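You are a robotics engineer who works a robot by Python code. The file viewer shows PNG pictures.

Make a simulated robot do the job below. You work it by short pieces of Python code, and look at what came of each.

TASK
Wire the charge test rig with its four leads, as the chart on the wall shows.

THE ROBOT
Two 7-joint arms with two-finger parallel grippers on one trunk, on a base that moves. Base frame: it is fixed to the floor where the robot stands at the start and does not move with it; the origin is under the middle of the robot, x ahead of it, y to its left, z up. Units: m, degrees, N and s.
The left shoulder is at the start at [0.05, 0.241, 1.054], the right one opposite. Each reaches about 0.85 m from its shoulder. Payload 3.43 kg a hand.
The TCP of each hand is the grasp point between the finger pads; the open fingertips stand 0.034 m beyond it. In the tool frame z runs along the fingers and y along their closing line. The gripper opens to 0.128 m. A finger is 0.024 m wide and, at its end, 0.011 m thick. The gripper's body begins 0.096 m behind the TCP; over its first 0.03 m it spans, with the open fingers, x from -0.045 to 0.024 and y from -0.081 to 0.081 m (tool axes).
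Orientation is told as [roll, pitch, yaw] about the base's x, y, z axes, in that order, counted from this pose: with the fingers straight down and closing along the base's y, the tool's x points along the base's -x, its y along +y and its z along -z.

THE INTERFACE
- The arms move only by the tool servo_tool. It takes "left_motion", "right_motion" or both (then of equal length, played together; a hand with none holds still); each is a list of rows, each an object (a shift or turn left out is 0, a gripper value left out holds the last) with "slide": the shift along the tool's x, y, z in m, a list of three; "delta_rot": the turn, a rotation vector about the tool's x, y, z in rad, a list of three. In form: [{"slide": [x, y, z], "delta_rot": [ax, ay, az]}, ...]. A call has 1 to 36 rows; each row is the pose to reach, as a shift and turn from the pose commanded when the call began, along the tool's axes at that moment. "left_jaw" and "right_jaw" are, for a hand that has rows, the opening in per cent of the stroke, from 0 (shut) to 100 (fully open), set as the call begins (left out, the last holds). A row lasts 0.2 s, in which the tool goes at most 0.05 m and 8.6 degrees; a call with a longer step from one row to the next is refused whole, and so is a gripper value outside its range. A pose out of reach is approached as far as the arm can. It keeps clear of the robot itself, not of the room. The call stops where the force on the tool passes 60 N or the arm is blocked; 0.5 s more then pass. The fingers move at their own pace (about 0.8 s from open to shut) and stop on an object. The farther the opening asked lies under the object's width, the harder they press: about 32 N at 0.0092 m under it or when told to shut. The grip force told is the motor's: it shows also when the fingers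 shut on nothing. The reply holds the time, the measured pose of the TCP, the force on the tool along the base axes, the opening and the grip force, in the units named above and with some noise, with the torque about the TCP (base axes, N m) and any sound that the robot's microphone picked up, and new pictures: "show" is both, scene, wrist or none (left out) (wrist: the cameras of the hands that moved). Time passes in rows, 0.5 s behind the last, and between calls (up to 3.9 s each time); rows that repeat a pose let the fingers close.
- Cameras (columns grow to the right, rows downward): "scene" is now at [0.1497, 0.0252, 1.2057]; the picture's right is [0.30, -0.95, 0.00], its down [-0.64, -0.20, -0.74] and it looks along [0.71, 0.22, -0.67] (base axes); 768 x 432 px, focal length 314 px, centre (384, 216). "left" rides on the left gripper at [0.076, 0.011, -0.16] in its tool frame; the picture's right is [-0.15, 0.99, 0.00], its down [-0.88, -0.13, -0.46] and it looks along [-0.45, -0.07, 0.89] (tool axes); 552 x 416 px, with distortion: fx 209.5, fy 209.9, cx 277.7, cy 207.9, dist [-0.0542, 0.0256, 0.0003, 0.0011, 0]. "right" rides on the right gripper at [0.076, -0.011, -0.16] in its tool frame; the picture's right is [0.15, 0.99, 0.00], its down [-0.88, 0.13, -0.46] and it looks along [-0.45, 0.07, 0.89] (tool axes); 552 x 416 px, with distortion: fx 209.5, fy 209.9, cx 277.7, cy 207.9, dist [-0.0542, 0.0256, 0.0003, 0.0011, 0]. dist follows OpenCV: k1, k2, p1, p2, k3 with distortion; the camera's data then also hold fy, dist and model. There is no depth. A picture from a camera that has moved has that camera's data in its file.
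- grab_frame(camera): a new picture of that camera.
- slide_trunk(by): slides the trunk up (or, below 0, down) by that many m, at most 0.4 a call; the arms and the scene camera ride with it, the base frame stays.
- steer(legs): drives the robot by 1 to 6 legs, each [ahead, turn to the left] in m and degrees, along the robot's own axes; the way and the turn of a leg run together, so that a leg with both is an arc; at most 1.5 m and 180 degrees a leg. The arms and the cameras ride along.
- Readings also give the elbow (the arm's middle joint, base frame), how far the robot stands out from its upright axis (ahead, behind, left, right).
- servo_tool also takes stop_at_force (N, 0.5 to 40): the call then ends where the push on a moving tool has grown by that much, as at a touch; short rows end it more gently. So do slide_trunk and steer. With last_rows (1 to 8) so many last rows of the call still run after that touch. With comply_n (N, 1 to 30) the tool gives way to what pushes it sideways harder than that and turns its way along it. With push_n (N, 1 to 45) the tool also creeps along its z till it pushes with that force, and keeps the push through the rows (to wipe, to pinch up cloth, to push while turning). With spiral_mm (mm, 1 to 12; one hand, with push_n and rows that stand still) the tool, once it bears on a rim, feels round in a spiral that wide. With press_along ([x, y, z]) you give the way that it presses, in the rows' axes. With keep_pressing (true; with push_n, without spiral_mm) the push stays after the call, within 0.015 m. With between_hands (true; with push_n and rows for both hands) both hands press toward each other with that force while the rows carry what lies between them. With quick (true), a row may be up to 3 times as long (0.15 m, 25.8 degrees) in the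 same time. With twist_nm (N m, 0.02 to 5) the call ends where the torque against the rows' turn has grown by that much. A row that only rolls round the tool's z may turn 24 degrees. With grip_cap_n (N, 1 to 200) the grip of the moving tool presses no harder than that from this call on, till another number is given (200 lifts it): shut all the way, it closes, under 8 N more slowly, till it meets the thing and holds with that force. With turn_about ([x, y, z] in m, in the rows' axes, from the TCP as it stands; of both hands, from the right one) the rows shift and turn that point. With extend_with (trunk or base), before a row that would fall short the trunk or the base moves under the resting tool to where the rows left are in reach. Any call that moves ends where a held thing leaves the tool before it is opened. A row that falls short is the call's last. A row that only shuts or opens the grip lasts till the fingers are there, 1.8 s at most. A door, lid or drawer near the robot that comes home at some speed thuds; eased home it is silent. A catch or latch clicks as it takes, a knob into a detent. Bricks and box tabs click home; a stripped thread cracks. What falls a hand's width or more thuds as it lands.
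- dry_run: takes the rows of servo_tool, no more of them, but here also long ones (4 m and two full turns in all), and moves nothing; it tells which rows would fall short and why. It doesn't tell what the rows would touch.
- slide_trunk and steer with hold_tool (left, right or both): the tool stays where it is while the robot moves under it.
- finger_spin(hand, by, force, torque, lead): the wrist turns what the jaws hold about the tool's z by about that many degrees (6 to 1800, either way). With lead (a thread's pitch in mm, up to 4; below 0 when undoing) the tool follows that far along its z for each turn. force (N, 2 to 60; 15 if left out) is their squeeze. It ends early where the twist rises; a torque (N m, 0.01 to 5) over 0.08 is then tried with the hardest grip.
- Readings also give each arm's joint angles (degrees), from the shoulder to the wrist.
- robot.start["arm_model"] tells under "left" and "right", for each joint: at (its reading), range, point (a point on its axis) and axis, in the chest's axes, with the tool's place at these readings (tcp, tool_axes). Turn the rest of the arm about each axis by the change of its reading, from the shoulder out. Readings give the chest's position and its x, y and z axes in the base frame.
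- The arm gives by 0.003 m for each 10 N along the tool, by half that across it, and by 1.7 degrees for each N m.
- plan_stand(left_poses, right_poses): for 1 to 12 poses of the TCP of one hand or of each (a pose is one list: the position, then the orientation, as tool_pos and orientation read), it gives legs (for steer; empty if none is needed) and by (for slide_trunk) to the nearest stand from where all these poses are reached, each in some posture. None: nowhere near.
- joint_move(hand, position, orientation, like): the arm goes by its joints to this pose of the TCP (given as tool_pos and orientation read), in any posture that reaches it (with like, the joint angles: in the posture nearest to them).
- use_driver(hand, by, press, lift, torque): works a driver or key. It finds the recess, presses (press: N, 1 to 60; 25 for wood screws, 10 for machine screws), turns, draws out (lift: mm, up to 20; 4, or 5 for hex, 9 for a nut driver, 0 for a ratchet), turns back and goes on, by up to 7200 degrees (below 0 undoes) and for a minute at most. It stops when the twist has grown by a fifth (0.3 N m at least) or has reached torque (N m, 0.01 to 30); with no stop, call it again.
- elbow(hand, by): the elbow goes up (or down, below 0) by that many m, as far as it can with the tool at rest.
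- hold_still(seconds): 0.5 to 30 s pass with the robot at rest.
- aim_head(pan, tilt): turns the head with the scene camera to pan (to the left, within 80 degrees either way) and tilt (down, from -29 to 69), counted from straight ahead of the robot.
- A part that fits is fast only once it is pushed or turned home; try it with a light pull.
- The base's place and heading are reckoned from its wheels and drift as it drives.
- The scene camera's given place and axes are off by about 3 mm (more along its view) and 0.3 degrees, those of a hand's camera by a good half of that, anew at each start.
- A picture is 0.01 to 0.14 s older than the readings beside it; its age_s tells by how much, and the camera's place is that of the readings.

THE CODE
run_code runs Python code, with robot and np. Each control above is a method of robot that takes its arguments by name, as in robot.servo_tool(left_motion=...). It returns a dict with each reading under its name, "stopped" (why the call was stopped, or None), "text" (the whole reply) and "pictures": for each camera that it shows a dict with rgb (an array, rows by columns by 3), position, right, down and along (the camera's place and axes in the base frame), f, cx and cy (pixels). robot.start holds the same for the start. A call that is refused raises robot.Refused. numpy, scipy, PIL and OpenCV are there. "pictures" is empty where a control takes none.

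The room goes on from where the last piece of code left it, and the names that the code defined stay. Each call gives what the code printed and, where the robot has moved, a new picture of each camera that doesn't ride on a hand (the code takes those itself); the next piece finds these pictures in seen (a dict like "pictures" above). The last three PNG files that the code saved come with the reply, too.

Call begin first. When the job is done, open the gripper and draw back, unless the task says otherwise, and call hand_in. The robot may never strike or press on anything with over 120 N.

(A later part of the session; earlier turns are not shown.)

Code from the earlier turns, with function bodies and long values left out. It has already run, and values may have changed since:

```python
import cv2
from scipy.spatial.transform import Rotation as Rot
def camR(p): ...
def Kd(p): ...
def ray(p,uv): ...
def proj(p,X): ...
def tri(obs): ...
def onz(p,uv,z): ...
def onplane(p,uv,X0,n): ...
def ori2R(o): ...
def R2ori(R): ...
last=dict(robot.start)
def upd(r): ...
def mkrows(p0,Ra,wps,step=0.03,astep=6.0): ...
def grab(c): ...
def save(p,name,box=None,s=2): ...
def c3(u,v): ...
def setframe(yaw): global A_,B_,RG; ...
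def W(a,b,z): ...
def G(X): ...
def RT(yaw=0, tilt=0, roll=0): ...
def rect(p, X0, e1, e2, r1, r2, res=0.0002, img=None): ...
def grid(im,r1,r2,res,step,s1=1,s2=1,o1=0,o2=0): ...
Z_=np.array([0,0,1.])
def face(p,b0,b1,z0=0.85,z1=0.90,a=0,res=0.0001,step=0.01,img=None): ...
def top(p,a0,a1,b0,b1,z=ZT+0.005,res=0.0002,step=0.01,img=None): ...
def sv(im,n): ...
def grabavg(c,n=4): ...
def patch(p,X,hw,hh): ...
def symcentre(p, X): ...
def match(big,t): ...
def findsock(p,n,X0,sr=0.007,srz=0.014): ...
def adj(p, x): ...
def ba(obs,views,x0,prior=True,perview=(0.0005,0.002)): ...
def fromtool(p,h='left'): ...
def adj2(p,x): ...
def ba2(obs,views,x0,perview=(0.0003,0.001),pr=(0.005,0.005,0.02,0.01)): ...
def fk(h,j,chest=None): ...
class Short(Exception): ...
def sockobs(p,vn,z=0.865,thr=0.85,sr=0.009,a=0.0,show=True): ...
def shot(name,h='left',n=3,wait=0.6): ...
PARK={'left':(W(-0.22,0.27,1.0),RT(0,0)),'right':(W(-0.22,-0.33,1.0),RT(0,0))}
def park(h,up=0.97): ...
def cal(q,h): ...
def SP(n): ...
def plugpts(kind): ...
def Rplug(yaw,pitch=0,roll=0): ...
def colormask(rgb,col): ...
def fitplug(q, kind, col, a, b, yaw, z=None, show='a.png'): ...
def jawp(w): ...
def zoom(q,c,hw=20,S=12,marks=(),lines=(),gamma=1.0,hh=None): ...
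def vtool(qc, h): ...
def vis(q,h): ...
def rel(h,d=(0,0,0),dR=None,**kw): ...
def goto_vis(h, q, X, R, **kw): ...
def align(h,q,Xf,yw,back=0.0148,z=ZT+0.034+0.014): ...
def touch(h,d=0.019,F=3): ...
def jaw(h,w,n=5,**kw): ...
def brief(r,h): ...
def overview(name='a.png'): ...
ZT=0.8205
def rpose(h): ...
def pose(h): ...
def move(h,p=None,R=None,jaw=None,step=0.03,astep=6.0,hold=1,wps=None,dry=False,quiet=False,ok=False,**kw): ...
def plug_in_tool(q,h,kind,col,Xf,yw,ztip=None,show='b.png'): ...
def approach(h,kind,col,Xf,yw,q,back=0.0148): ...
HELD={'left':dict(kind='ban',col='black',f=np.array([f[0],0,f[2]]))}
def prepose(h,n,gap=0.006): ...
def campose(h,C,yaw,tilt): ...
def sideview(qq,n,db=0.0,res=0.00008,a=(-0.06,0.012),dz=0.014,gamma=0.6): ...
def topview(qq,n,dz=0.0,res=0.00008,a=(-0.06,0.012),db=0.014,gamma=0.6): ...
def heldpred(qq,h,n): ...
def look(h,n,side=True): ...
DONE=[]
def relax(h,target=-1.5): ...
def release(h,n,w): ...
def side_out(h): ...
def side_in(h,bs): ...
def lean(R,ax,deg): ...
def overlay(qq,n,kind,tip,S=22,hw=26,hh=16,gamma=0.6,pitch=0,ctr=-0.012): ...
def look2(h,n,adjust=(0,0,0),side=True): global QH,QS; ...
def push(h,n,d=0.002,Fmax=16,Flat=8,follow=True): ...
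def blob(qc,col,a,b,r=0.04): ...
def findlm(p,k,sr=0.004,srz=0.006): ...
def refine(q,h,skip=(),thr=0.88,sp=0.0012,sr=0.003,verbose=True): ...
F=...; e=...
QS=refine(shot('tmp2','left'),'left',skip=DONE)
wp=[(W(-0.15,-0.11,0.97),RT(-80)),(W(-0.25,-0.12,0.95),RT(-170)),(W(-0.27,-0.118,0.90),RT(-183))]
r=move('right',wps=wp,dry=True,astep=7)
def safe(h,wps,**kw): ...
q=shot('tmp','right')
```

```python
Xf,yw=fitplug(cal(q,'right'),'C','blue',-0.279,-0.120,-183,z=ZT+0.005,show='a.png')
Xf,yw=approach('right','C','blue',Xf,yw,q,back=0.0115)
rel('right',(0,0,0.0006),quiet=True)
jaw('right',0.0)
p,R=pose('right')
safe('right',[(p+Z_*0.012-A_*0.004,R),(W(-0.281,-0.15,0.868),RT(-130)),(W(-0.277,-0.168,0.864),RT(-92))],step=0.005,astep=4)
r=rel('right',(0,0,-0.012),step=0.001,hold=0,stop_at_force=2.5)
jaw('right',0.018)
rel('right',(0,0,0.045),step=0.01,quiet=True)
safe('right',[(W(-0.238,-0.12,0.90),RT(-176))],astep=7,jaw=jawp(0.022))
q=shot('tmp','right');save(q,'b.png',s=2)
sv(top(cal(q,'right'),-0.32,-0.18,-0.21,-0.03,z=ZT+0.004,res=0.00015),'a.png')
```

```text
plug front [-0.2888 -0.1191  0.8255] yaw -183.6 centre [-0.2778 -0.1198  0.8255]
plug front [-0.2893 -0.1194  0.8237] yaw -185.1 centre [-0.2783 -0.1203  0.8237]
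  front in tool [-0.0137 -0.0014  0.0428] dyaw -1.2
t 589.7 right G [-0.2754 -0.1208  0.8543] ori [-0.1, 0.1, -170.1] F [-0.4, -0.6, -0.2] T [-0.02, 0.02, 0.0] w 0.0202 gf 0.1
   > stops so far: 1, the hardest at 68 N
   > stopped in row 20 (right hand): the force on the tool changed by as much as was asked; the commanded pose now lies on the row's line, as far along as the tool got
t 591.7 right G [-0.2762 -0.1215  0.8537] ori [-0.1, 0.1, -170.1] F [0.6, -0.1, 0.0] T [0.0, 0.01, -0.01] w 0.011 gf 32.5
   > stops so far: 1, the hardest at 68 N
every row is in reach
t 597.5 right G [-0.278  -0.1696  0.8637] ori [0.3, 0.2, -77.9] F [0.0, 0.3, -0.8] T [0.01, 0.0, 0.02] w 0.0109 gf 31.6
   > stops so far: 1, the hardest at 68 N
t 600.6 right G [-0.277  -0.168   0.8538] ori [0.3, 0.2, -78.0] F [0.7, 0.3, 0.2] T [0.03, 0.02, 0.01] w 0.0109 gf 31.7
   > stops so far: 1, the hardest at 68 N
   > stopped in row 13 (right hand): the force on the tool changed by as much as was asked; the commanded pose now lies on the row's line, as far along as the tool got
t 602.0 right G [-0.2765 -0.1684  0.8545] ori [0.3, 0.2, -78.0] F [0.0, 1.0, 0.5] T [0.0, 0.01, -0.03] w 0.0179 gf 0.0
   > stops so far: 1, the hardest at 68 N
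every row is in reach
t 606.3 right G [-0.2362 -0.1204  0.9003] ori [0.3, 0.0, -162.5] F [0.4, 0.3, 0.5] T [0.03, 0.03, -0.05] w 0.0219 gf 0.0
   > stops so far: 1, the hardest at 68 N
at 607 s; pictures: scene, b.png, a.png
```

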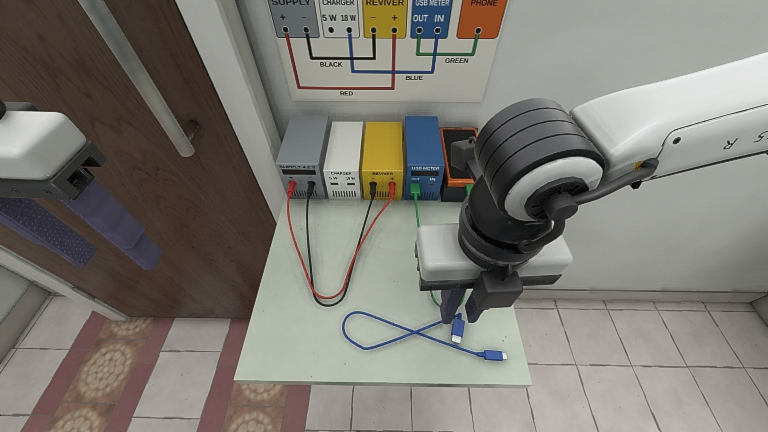

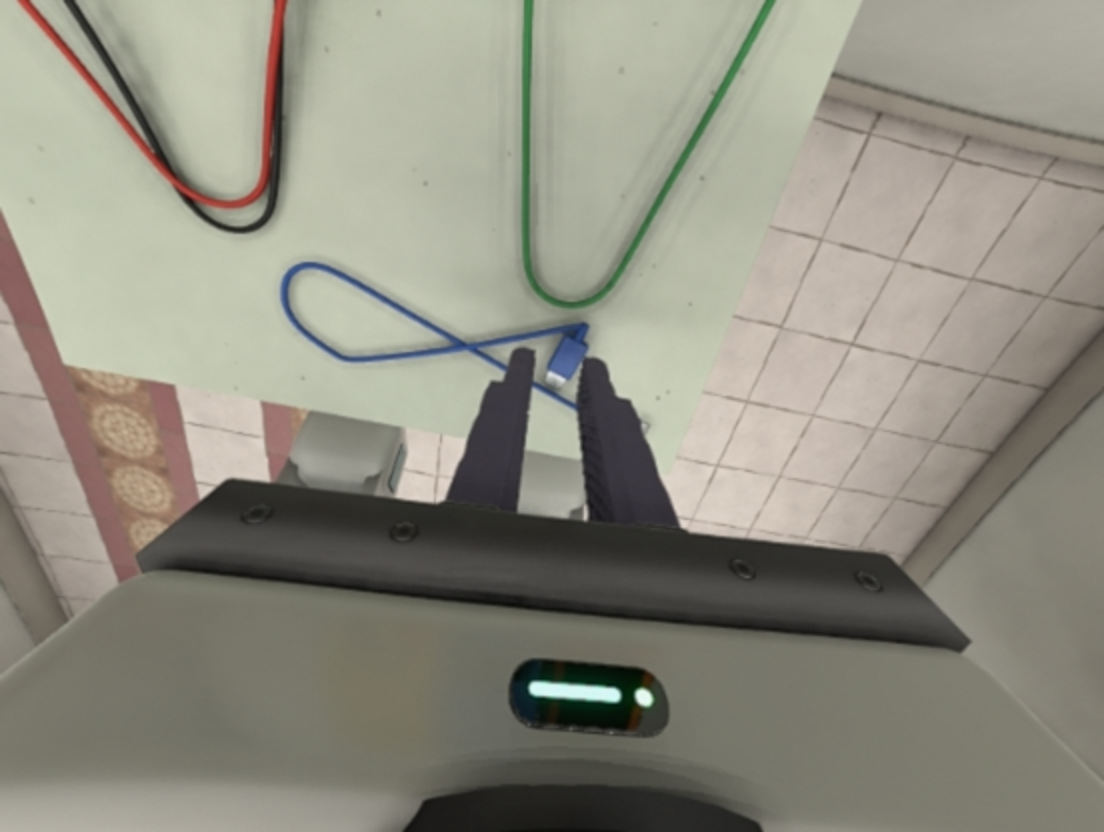

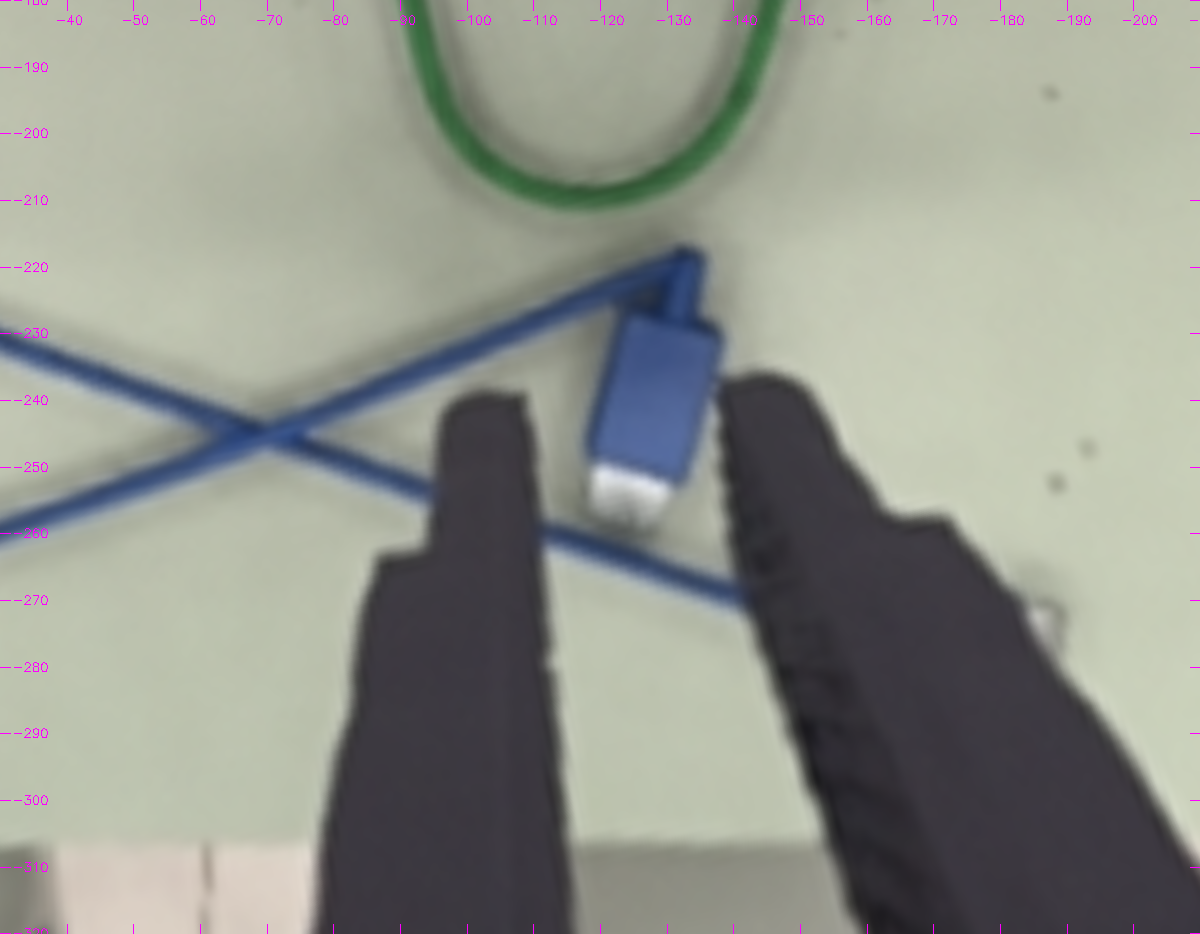

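```python
Xf,yw=fitplug(cal(q,'right'),'A','blue',-0.239,-0.128,-195,show='a.png')
X=Xf-Rplug(yw)[:,0]*0.003;X[2]=ZT+0.034+0.014
goto_vis('right',q,X,RT(yw),step=0.012,astep=4,jaw=jawp(0.021),quiet=True)
q=shot('tmp','right');Xf,yw,f,dy=plug_in_tool(q,'right','A','blue',Xf,yw)
t,Rv=vis(q,'right');qc=cal(q,'right')
im=top(qc,-0.29,-0.20,-0.18,-0.07,z=ZT+0.003,res=0.00012)
def foot(im,t,Rv,w,a1,b1,res):
    for sg in(-1,1):
        P_=np.array([[x,sg*y,0] for x,y in((-.012,w/2),(.012,w/2),(.012,w/2+.011),(-.012,w/2+.011))]);g=G(t+P_@Rv.T)
        cv2.polylines(im,[np.c_[(b1-g[:,1])/res,(a1-g[:,0])/res].round().astype(np.int32)],True,(255,255,0),1)
    return im
sv(foot(im,t,Rv,0.022,-0.20,-0.07,0.00012),'a.png')
```

```text
plug front [-0.2488 -0.1254  0.8243] yaw -193.9 centre [-0.2381 -0.128   0.8243]
plug front [-0.2507 -0.1252  0.8243] yaw -195.0 centre [-0.2401 -0.128   0.8243]
  front in tool [-0.0026 -0.0005  0.0434] dyaw -1.1
at 609 s; pictures: scene, b.png, a.png
```

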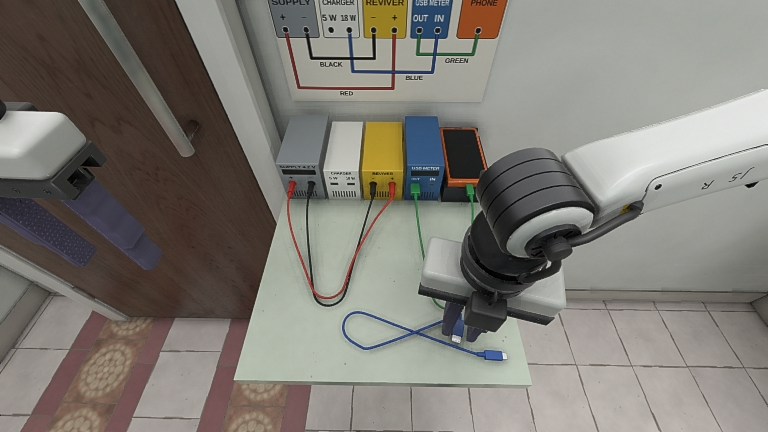

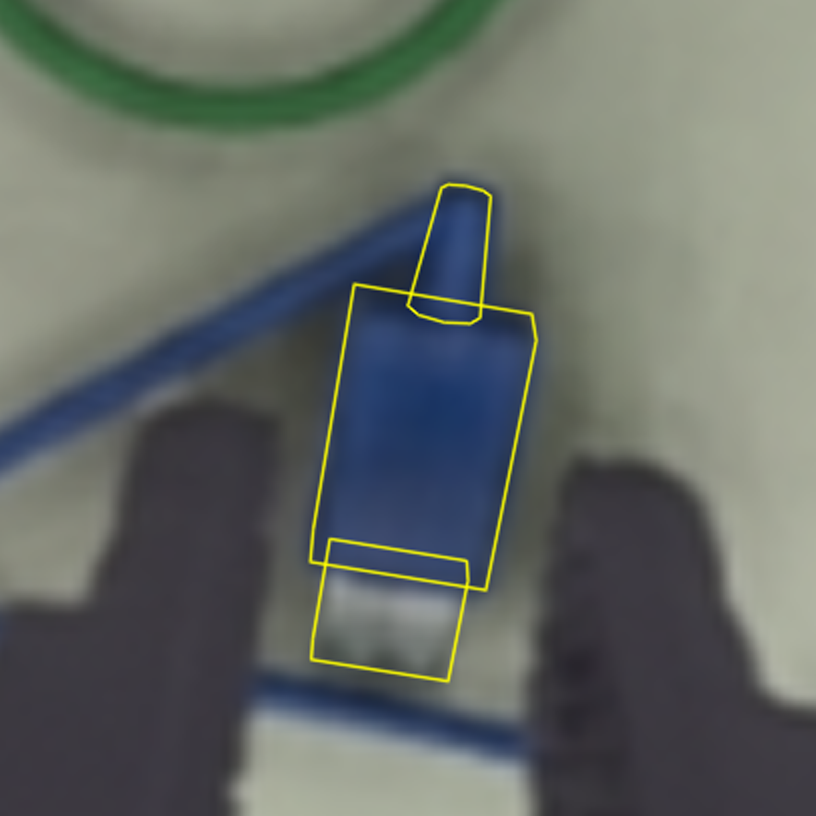

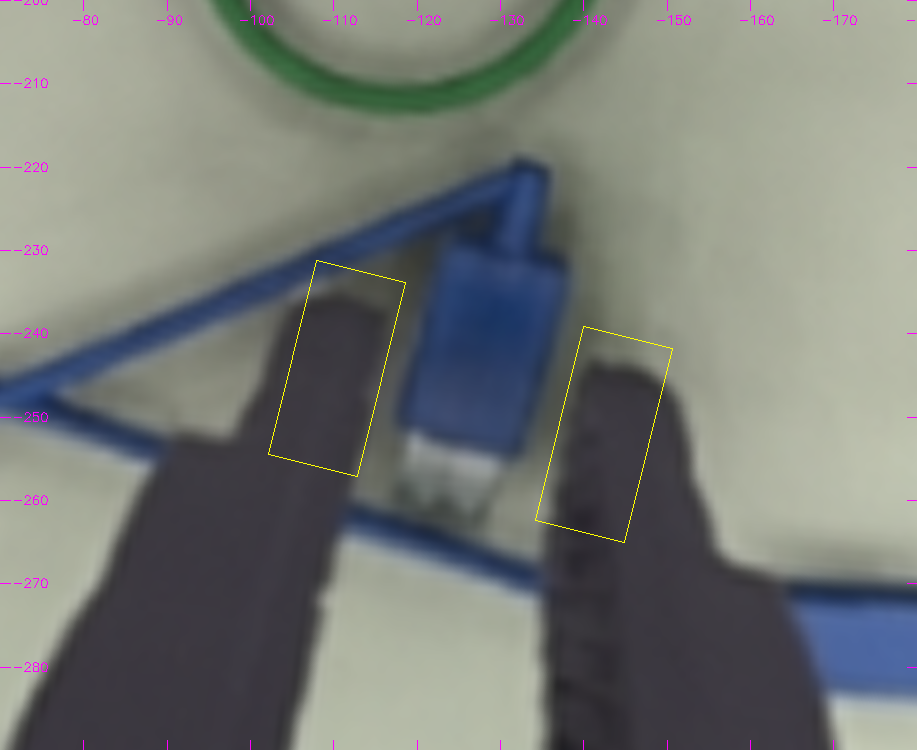

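```python
p,R=pose('right');move('right',p-R[:,0]*0.0018-R[:,1]*0.0005,R,quiet=True)
r=rel('right',(0,0,-0.019),step=0.0008,hold=0,stop_at_force=3)
rel('right',(0,0,0.0006),quiet=True)
jaw('right',0.0)
p,R=pose('right')
safe('right',[(p+Z_*0.03,R),(W(-0.225,-0.115,0.905),RT(-130)),(W(-0.19,-0.07,0.905),RT(-75))],step=0.008,astep=5)
ql=shot('tmp2','left');save(ql,'a.png',(0,60,300,280),s=4)
```

```text
t 613.3 right G [-0.2485 -0.1246  0.8566] ori [0.0, -0.3, 180.1] F [-0.2, 0.1, 1.6] T [0.04, 0.01, 0.0] w 0.0219 gf 0.0
   > stops so far: 1, the hardest at 68 N
   > stopped in row 17 (right hand): the force on the tool changed by as much as was asked; the commanded pose now lies on the row's line, as far along as the tool got
t 615.3 right G [-0.2485 -0.1246  0.8568] ori [0.0, -0.3, 180.1] F [-0.9, -0.3, 1.5] T [0.03, -0.01, -0.02] w 0.0146 gf 32.7
   > stops so far: 1, the hardest at 68 N
every row is in reach
t 621.3 right G [-0.1891 -0.0704  0.906 ] ori [-0.2, 0.3, -61.4] F [0.0, -0.6, -1.2] T [0.0, -0.01, -0.02] w 0.0145 gf 32.0
   > stops so far: 1, the hardest at 68 N
at 622 s; pictures: scene, a.png
```

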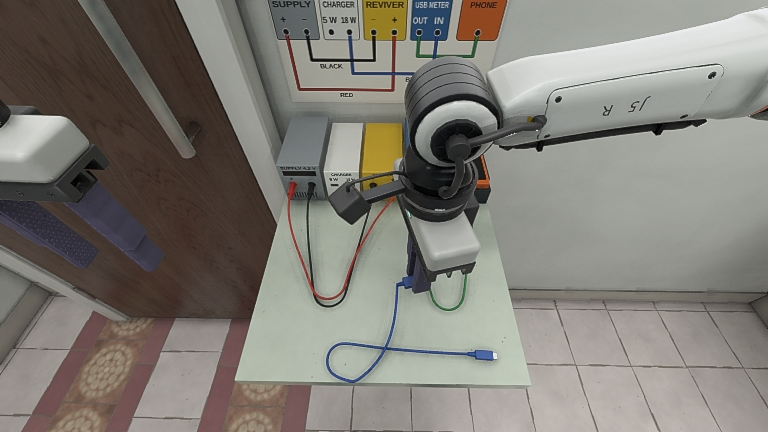

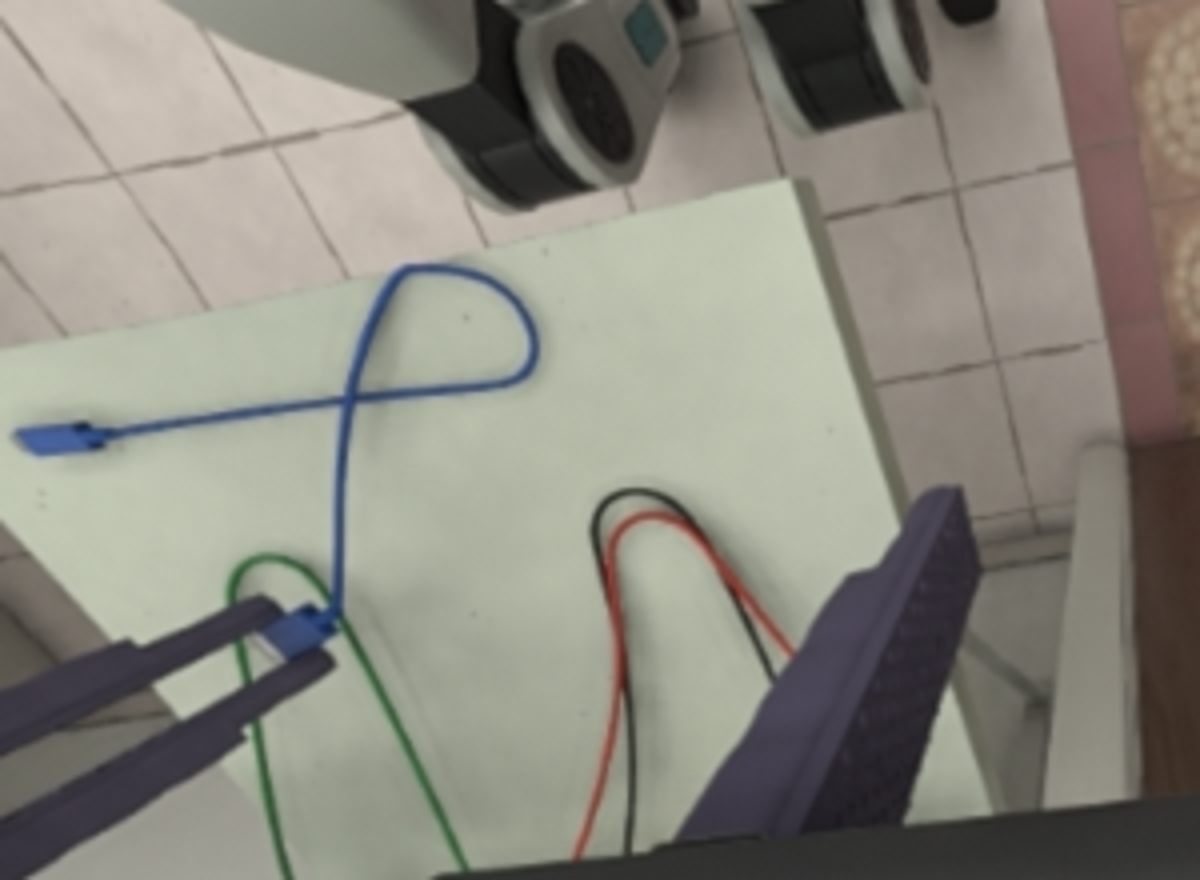

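```python
safe('right',[(W(-0.17,-0.03,0.96),RT(-35)),(W(-0.15,0.01,1.02),RT(-8))],step=0.008,astep=5)
ql=shot('tmp2','left');save(ql,'a.png',(0,60,300,280),s=4)
```

```text
every row is in reach
t 626.1 right G [-0.1495  0.0109  1.0199] ori [-0.2, 0.1, 5.6] F [0.2, 0.2, 0.1] T [0.06, 0.01, 0.01] w 0.0145 gf 32.0
   > stops so far: 1, the hardest at 68 N
at 627 s; pictures: scene, a.png
```

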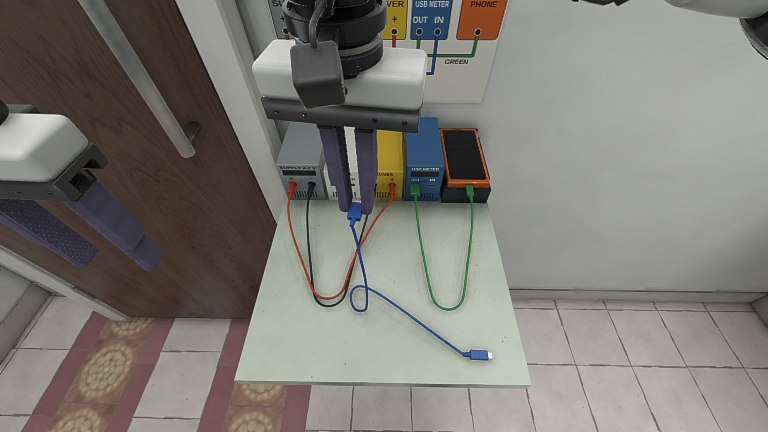

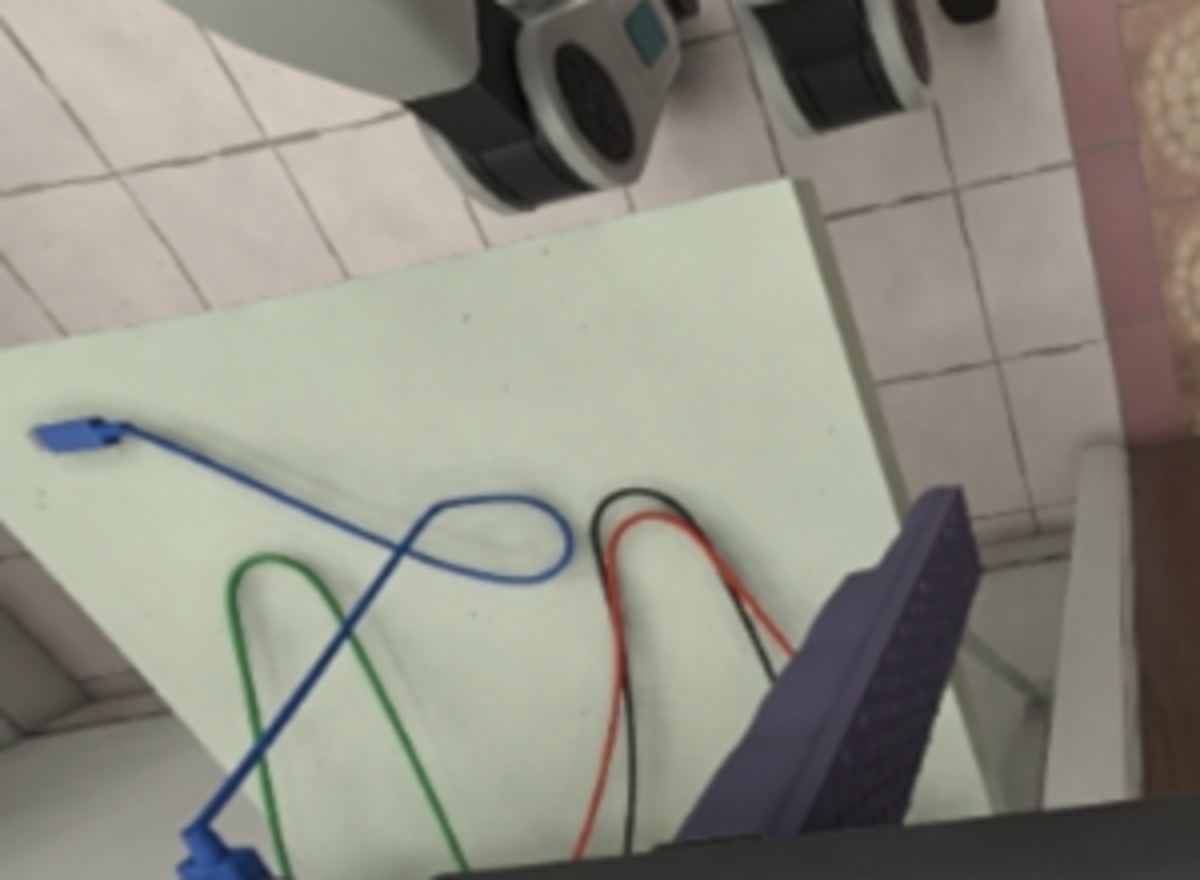

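```python
safe('right',[(W(-0.135,-0.03,0.92),RT(-12)),(W(-0.125,-0.036,0.866),RT(-12))],step=0.008,astep=5)
r=rel('right',(0,0,-0.013),step=0.001,hold=0,stop_at_force=2.5)
jaw('right',0.024)
rel('right',(-0.008,0,0.035),step=0.008,quiet=True)
q=shot('tmp','right');save(q,'a.png',s=2)
a_,b_,y_=blob(cal(q,'right'),'blue',-0.135,-0.035);y_=(y_+90)%180-90;print(a_,b_,y_)
Xf,yw=fitplug(cal(q,'right'),'A','blue',a_,b_,y_,show='b.png')
```

```text
every row is in reach
t 631.3 right G [-0.1243 -0.0357  0.8671] ori [-0.1, -0.3, 1.6] F [-0.1, 0.2, -0.1] T [0.01, 0.02, 0.02] w 0.0145 gf 32.2
   > stops so far: 1, the hardest at 68 N
t 634.1 right G [-0.1252 -0.0349  0.8579] ori [-0.1, -0.3, 1.6] F [0.1, -0.4, 0.9] T [0.03, -0.03, -0.02] w 0.0145 gf 32.0
   > stops so far: 1, the hardest at 68 N
   > stopped in row 12 (right hand): the force on the tool changed by as much as was asked; the commanded pose now lies on the row's line, as far along as the tool got
t 635.6 right G [-0.1246 -0.0362  0.8574] ori [-0.1, -0.3, 1.6] F [0.4, 0.4, -0.9] T [-0.01, 0.01, -0.01] w 0.0241 gf 0.0
   > stops so far: 1, the hardest at 68 N
-0.13665682766845536 -0.03486135957066175 -7.523656503151074
plug front [-0.125  -0.0363  0.8243] yaw -7.2 centre [-0.1359 -0.035   0.8243]
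at 638 s; pictures: scene, a.png, b.png
```

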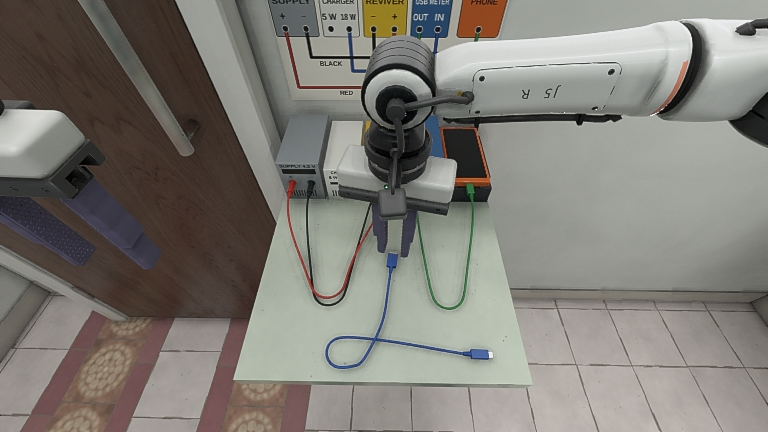

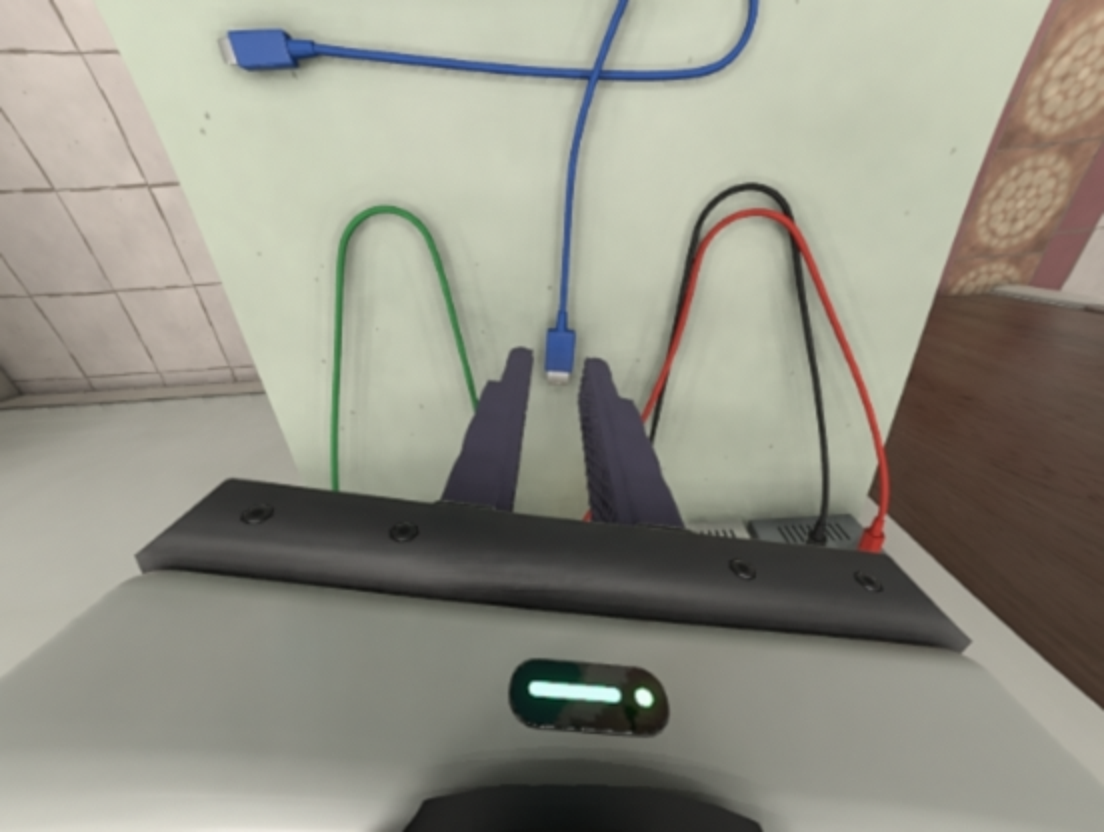

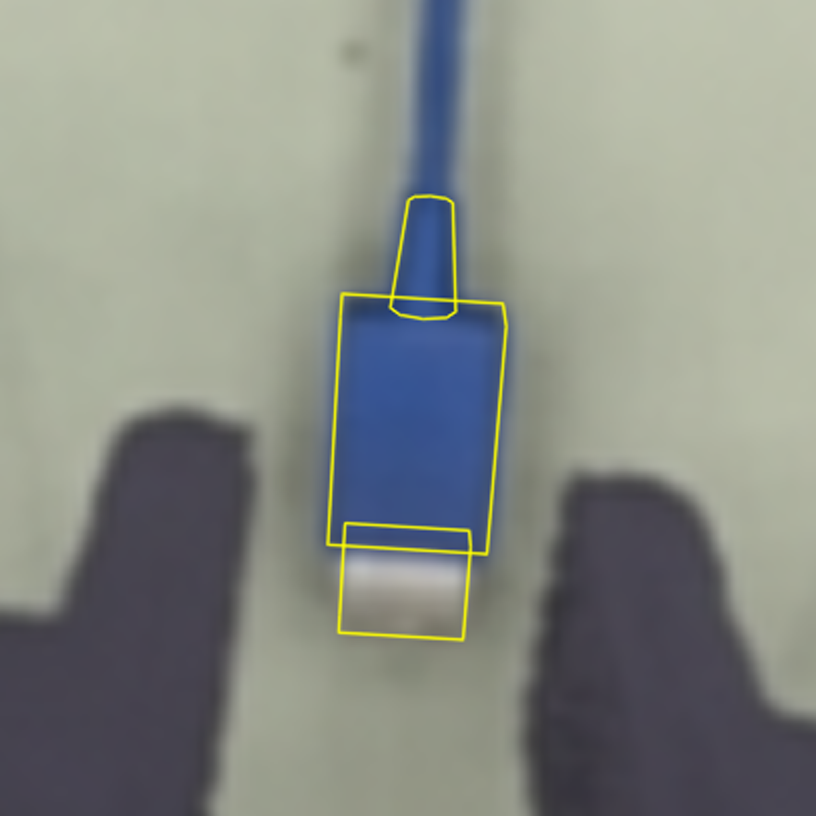

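```python
park('right')
safe('left',[(W(-0.15,-0.02,0.97),RT(-7)),(W(-0.139,-0.035,0.895),RT(-7))],jaw=jawp(0.026),step=0.025,quiet=True)
q=shot('tmp','left');Xf,yw=fitplug(cal(q,'left'),'A','blue',-0.136,-0.035,-7,show=None)
Xf,yw=approach('left','A','blue',Xf,yw,q,back=0.0148)
rel('left',(0,0,0.0006),quiet=True)
q=shot('tmp');Xf,yw,f,dy=plug_in_tool(q,'left','A','blue',Xf,yw,ztip=0.0006)
```

```text
every row is in reach
plug front [-0.1249 -0.0357  0.8243] yaw -7.1 centre [-0.1359 -0.0344  0.8243]
plug front [-0.1256 -0.0357  0.8243] yaw -7.2 centre [-0.1366 -0.0343  0.8243]
  front in tool [-0.0146 -0.0008  0.0405] dyaw 0.2
t 651.1 left G [-0.1376 -0.033   0.8542] ori [-0.2, 0.1, 6.4] F [0.5, -0.2, -0.1] T [0.04, -0.02, 0.0] w 0.0263 gf 0.3
   > stops so far: 1, the hardest at 68 N
   > stopped in row 19 (left hand): the force on the tool changed by as much as was asked; the commanded pose now lies on the row's line, as far along as the tool got
plug front [-0.1246 -0.036   0.822 ] yaw -7.1 centre [-0.1356 -0.0346  0.822 ]
  front in tool [-0.014   0.0003  0.0308] dyaw 0.3
at 652 s; pictures: scene, b.png
```

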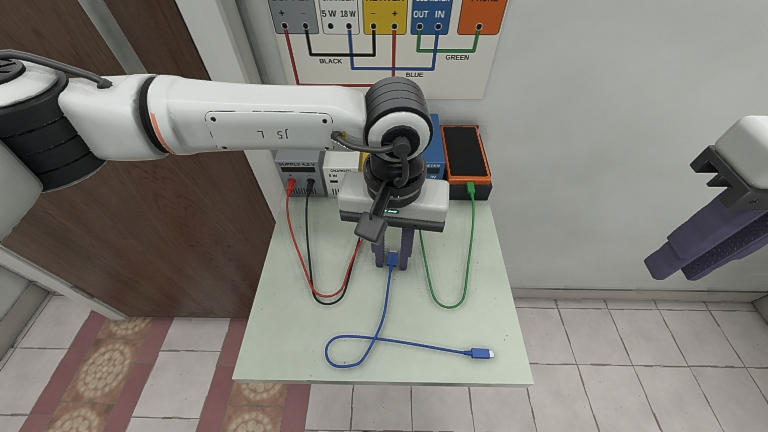

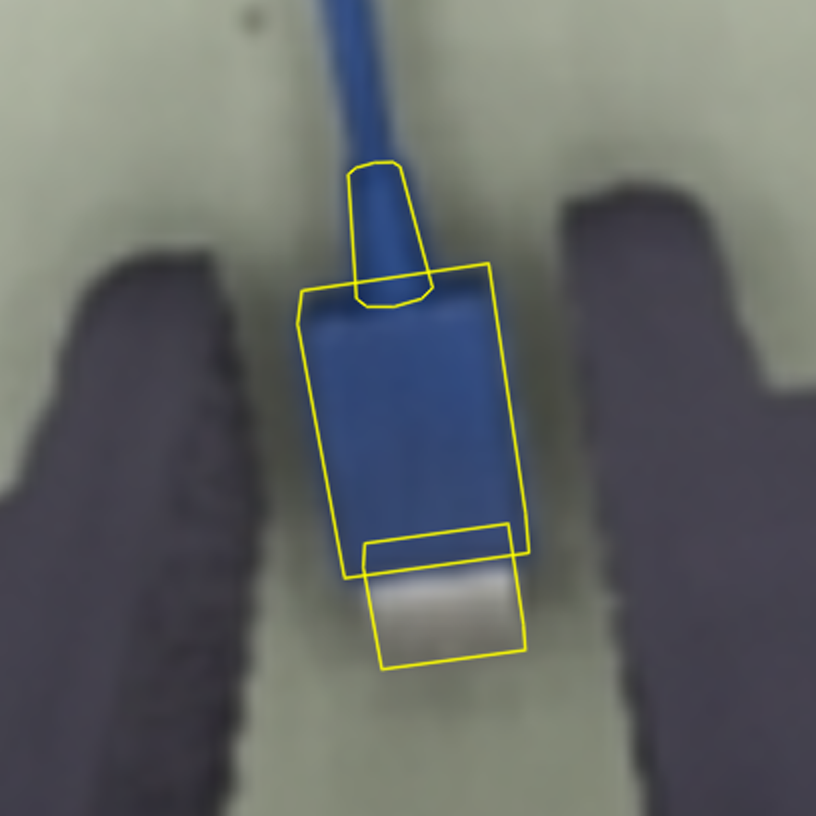

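```python
p,R=pose('left');move('left',p+R[:,0]*0.0013,R,quiet=True)
q=shot('tmp');Xf,yw,f,dy=plug_in_tool(q,'left','A','blue',Xf,yw,ztip=0.0006,show=None)
jaw('left',0.0)
HELD['left']=dict(kind='A',col='blue',f=np.array([f[0]-0.0004,0,f[2]]))
pp,RR=prepose('left','c18',0.006)
p,R=pose('left')
safe('left',[(p+Z_*0.075,R),(pp-A_*0.025+Z_*0.04,RR),(pp-A_*0.008,RR),(pp,RR)],step=0.01,astep=4)
qs=overview('c.png')
side_in('right',0.035)
e=look2('left','c18')
```

```text
plug front [-0.1244 -0.036   0.823 ] yaw -7.2 centre [-0.1354 -0.0346  0.823 ]
  front in tool [-0.0149  0.0005  0.0308] dyaw 0.3
t 655.1 left G [-0.1382 -0.0336  0.854 ] ori [-0.2, 0.1, 6.4] F [1.1, 1.0, 0.5] T [0.05, -0.04, -0.02] w 0.0148 gf 32.1
   > stops so far: 1, the hardest at 68 N
every row is in reach
t 660.8 left G [-0.0291  0.0422  0.8958] ori [0.1, -0.4, 13.8] F [-0.3, -0.3, 0.1] T [0.0, -0.02, 0.02] w 0.0148 gf 31.8
   > stops so far: 1, the hardest at 68 N
every row is in reach
t 664.7 right G [ 0.0437 -0.0853  0.9523] ori [0.1, -63.9, 38.7] F [0.9, -0.4, 0.4] T [0.03, -0.03, -0.01] w 0.0639 gf 0.1
   > stops so far: 1, the hardest at 68 N
left ['lsup1', 'lsup2', 'lrv2', 'lout', 'lin', 'lum1', 'lum2'] corr mm [1.1 0.8 0.9] deg [-0.1  -0.11 -0.  ] res 0.34
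predicted tip vs socket (a,b,z) mm [-4.4  1.6  1.3] ori [-0.08 -0.09 -0.02]
F rig [-0.1482  0.6542 -0.4   ]
right ['inn', 'lch2', 'l18', 'lrv1', 'lrv2', 'lout', 'lin', 'lum1', 'lum2'] corr mm [ 0.1 -0.5 -0.6] deg [ 0.05 -0.04  0.05] res 0.36
at 665 s; pictures: scene, c.png, b.png, a.png
```

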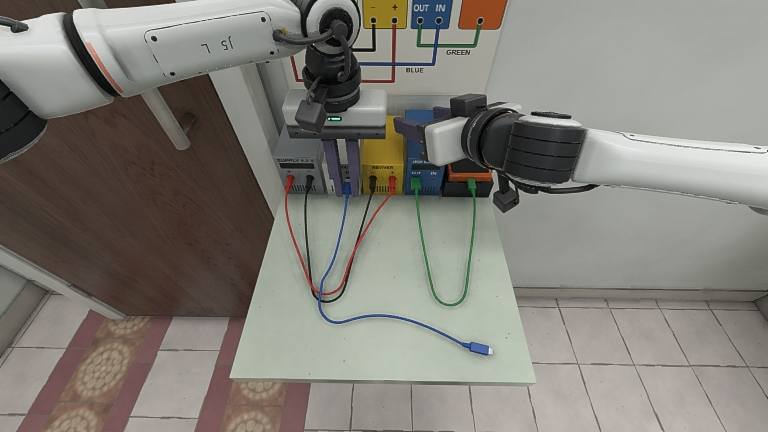

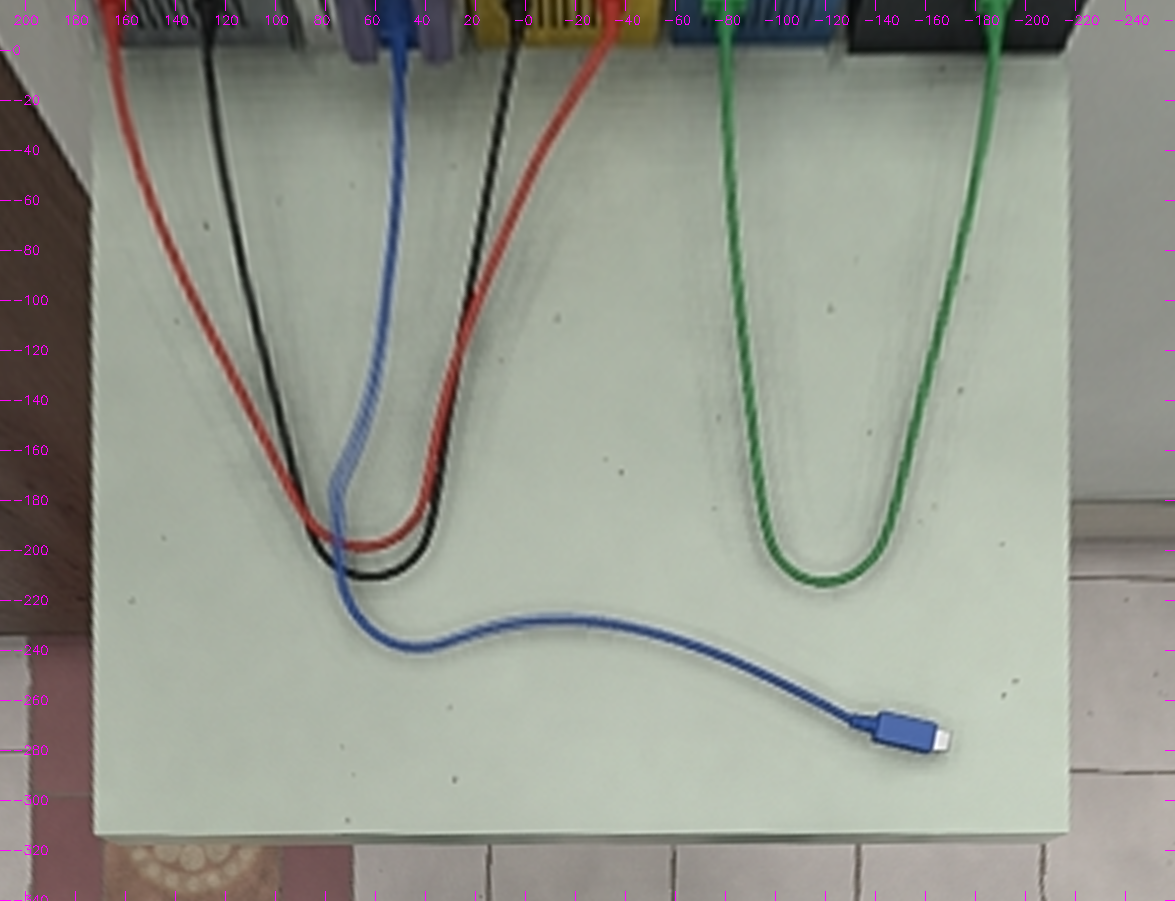

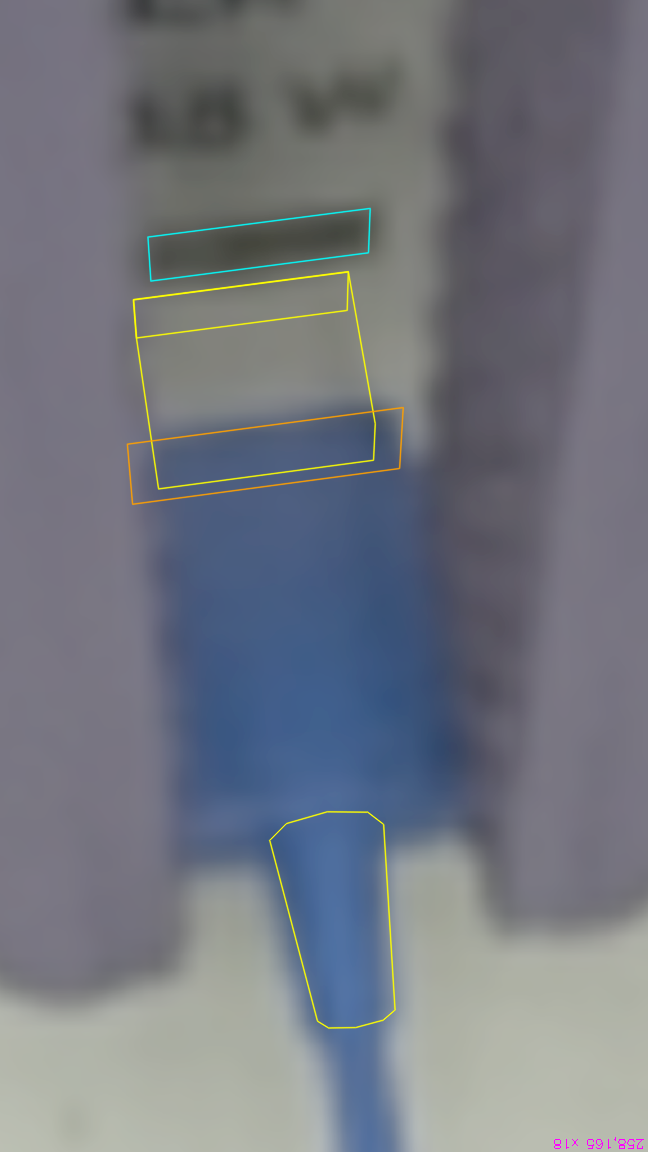

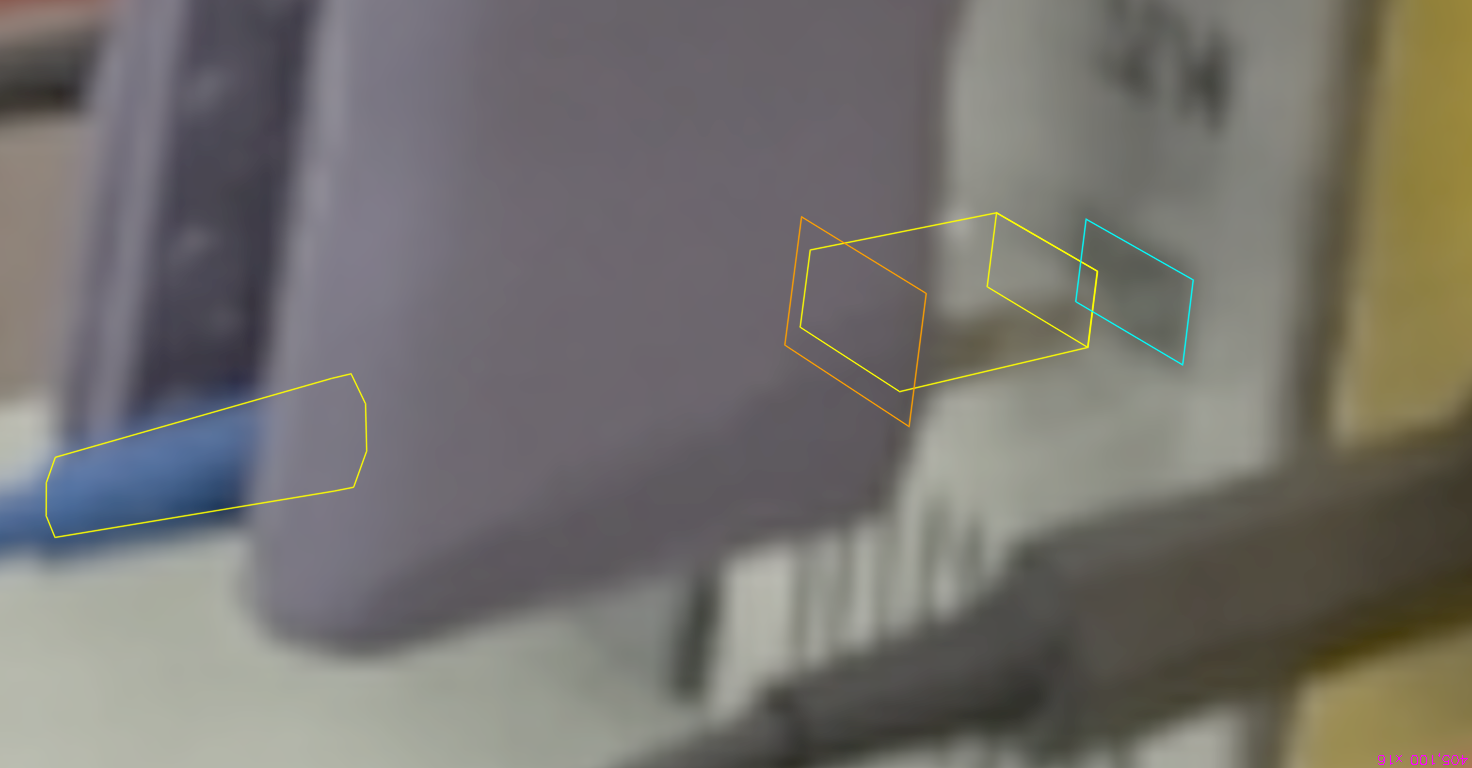

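```python
rel('left',(0.0015,-0.0017,-0.0009),step=0.002,quiet=True)
e=look2('left','c18')
if abs(e[1])<0.0006 and -0.0003<e[2]<0.0011:
    F,s_=push('left',6,0.0015,6,4)
    e=look2('left','c18')
    if e[0]>0.0025 and F[0]>-8:
        F,s_=push('left',12,0.0012,14.5,6)
        e=look2('left','c18')
```

```text
left ['lsup1', 'lsup2', 'lrv2', 'lout', 'lin', 'lum1', 'lum2'] corr mm [1.  0.7 0.8] deg [-0.08 -0.11  0.04] res 0.37
predicted tip vs socket (a,b,z) mm [-3.4 -0.4  0.3] ori [-0.06 -0.03 -0.02]
F rig [-0.6849  1.4039  0.4   ]
right ['inn', 'lch2', 'l18', 'lrv1', 'lrv2', 'lout', 'lin', 'lum1', 'lum2'] corr mm [ 0.2 -0.6 -0.5] deg [ 0.07 -0.    0.05] res 0.4
0 [-0.0275  0.0403  0.8942] [-0.   0.3  1. ] []
1 [-0.0263  0.041   0.8947] [-0.   0.7  1.5] []
2 [-0.0248  0.0408  0.8947] [-2.9 -0.9 -0.1] []
3 [-0.0237  0.0396  0.8948] [-3.1 -0.4  2.3] []
4 [-0.0235  0.0397  0.8949] [-5.  -0.6  0.2] []
5 [-0.0221  0.0402  0.8958] [-6.3  0.8  0.9] []
left ['lsup1', 'lsup2', 'lrv2', 'lout', 'lin', 'lum1', 'lum2'] corr mm [-0.1  0.9  1. ] deg [-0.03 -0.21  0.03] res 0.29
predicted tip vs socket (a,b,z) mm [ 2.6 -0.5  0.9] ori [-0.1   0.3  -0.11]
F rig [-5.4827  0.3169  0.2   ]
right ['inn', 'l18', 'lrv1', 'lrv2', 'lout', 'lin', 'lum1', 'lum2'] corr mm [ 0.1 -0.5 -0.3] deg [ 0.1  -0.    0.07] res 0.43
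0 [-0.0223  0.0405  0.8953] [-7.2 -0.2  1.5] []
1 [-0.0218  0.0408  0.8951] [-10.2   0.9   2.8] []
2 [-0.0173  0.0397  0.8966] [-8.1  2.1  3. ] []
3 [-0.017   0.0398  0.8967] [-8.4  1.6  1.3] ['heard: snap']
4 [-0.0179  0.0401  0.8954] [-9.1  2.2  2.9] []
5 [-0.0174  0.0406  0.895 ] [-10.3   2.2   2.4] []
6 [-0.0173  0.0406  0.8951] [-11.8   0.4   1.5] []
7 [-0.0172  0.0406  0.8951] [-14.5   1.1   1.6] []
8 [-0.0171  0.0407  0.8952] [-15.4  -0.    2.7] []
left ['lsup1', 'lsup2', 'lrv2', 'lout', 'lin', 'lum1', 'lum2'] corr mm [0.3 0.4 0.6] deg [-0.01 -0.18  0.09] res 0.39
predicted tip vs socket (a,b,z) mm [ 8.2 -0.7  0.8] ori [-0.04  1.16 -0.22]
F rig [-15.8891   0.7106   2.1   ]
right ['inn', 'lrv1', 'lrv2', 'lout', 'lin', 'lum1', 'lum2'] corr mm [-1.6 -0.   0. ] deg [ 0.13 -0.12 -0.02] res 0.35
at 687 s; pictures: scene, b.png, a.png
```

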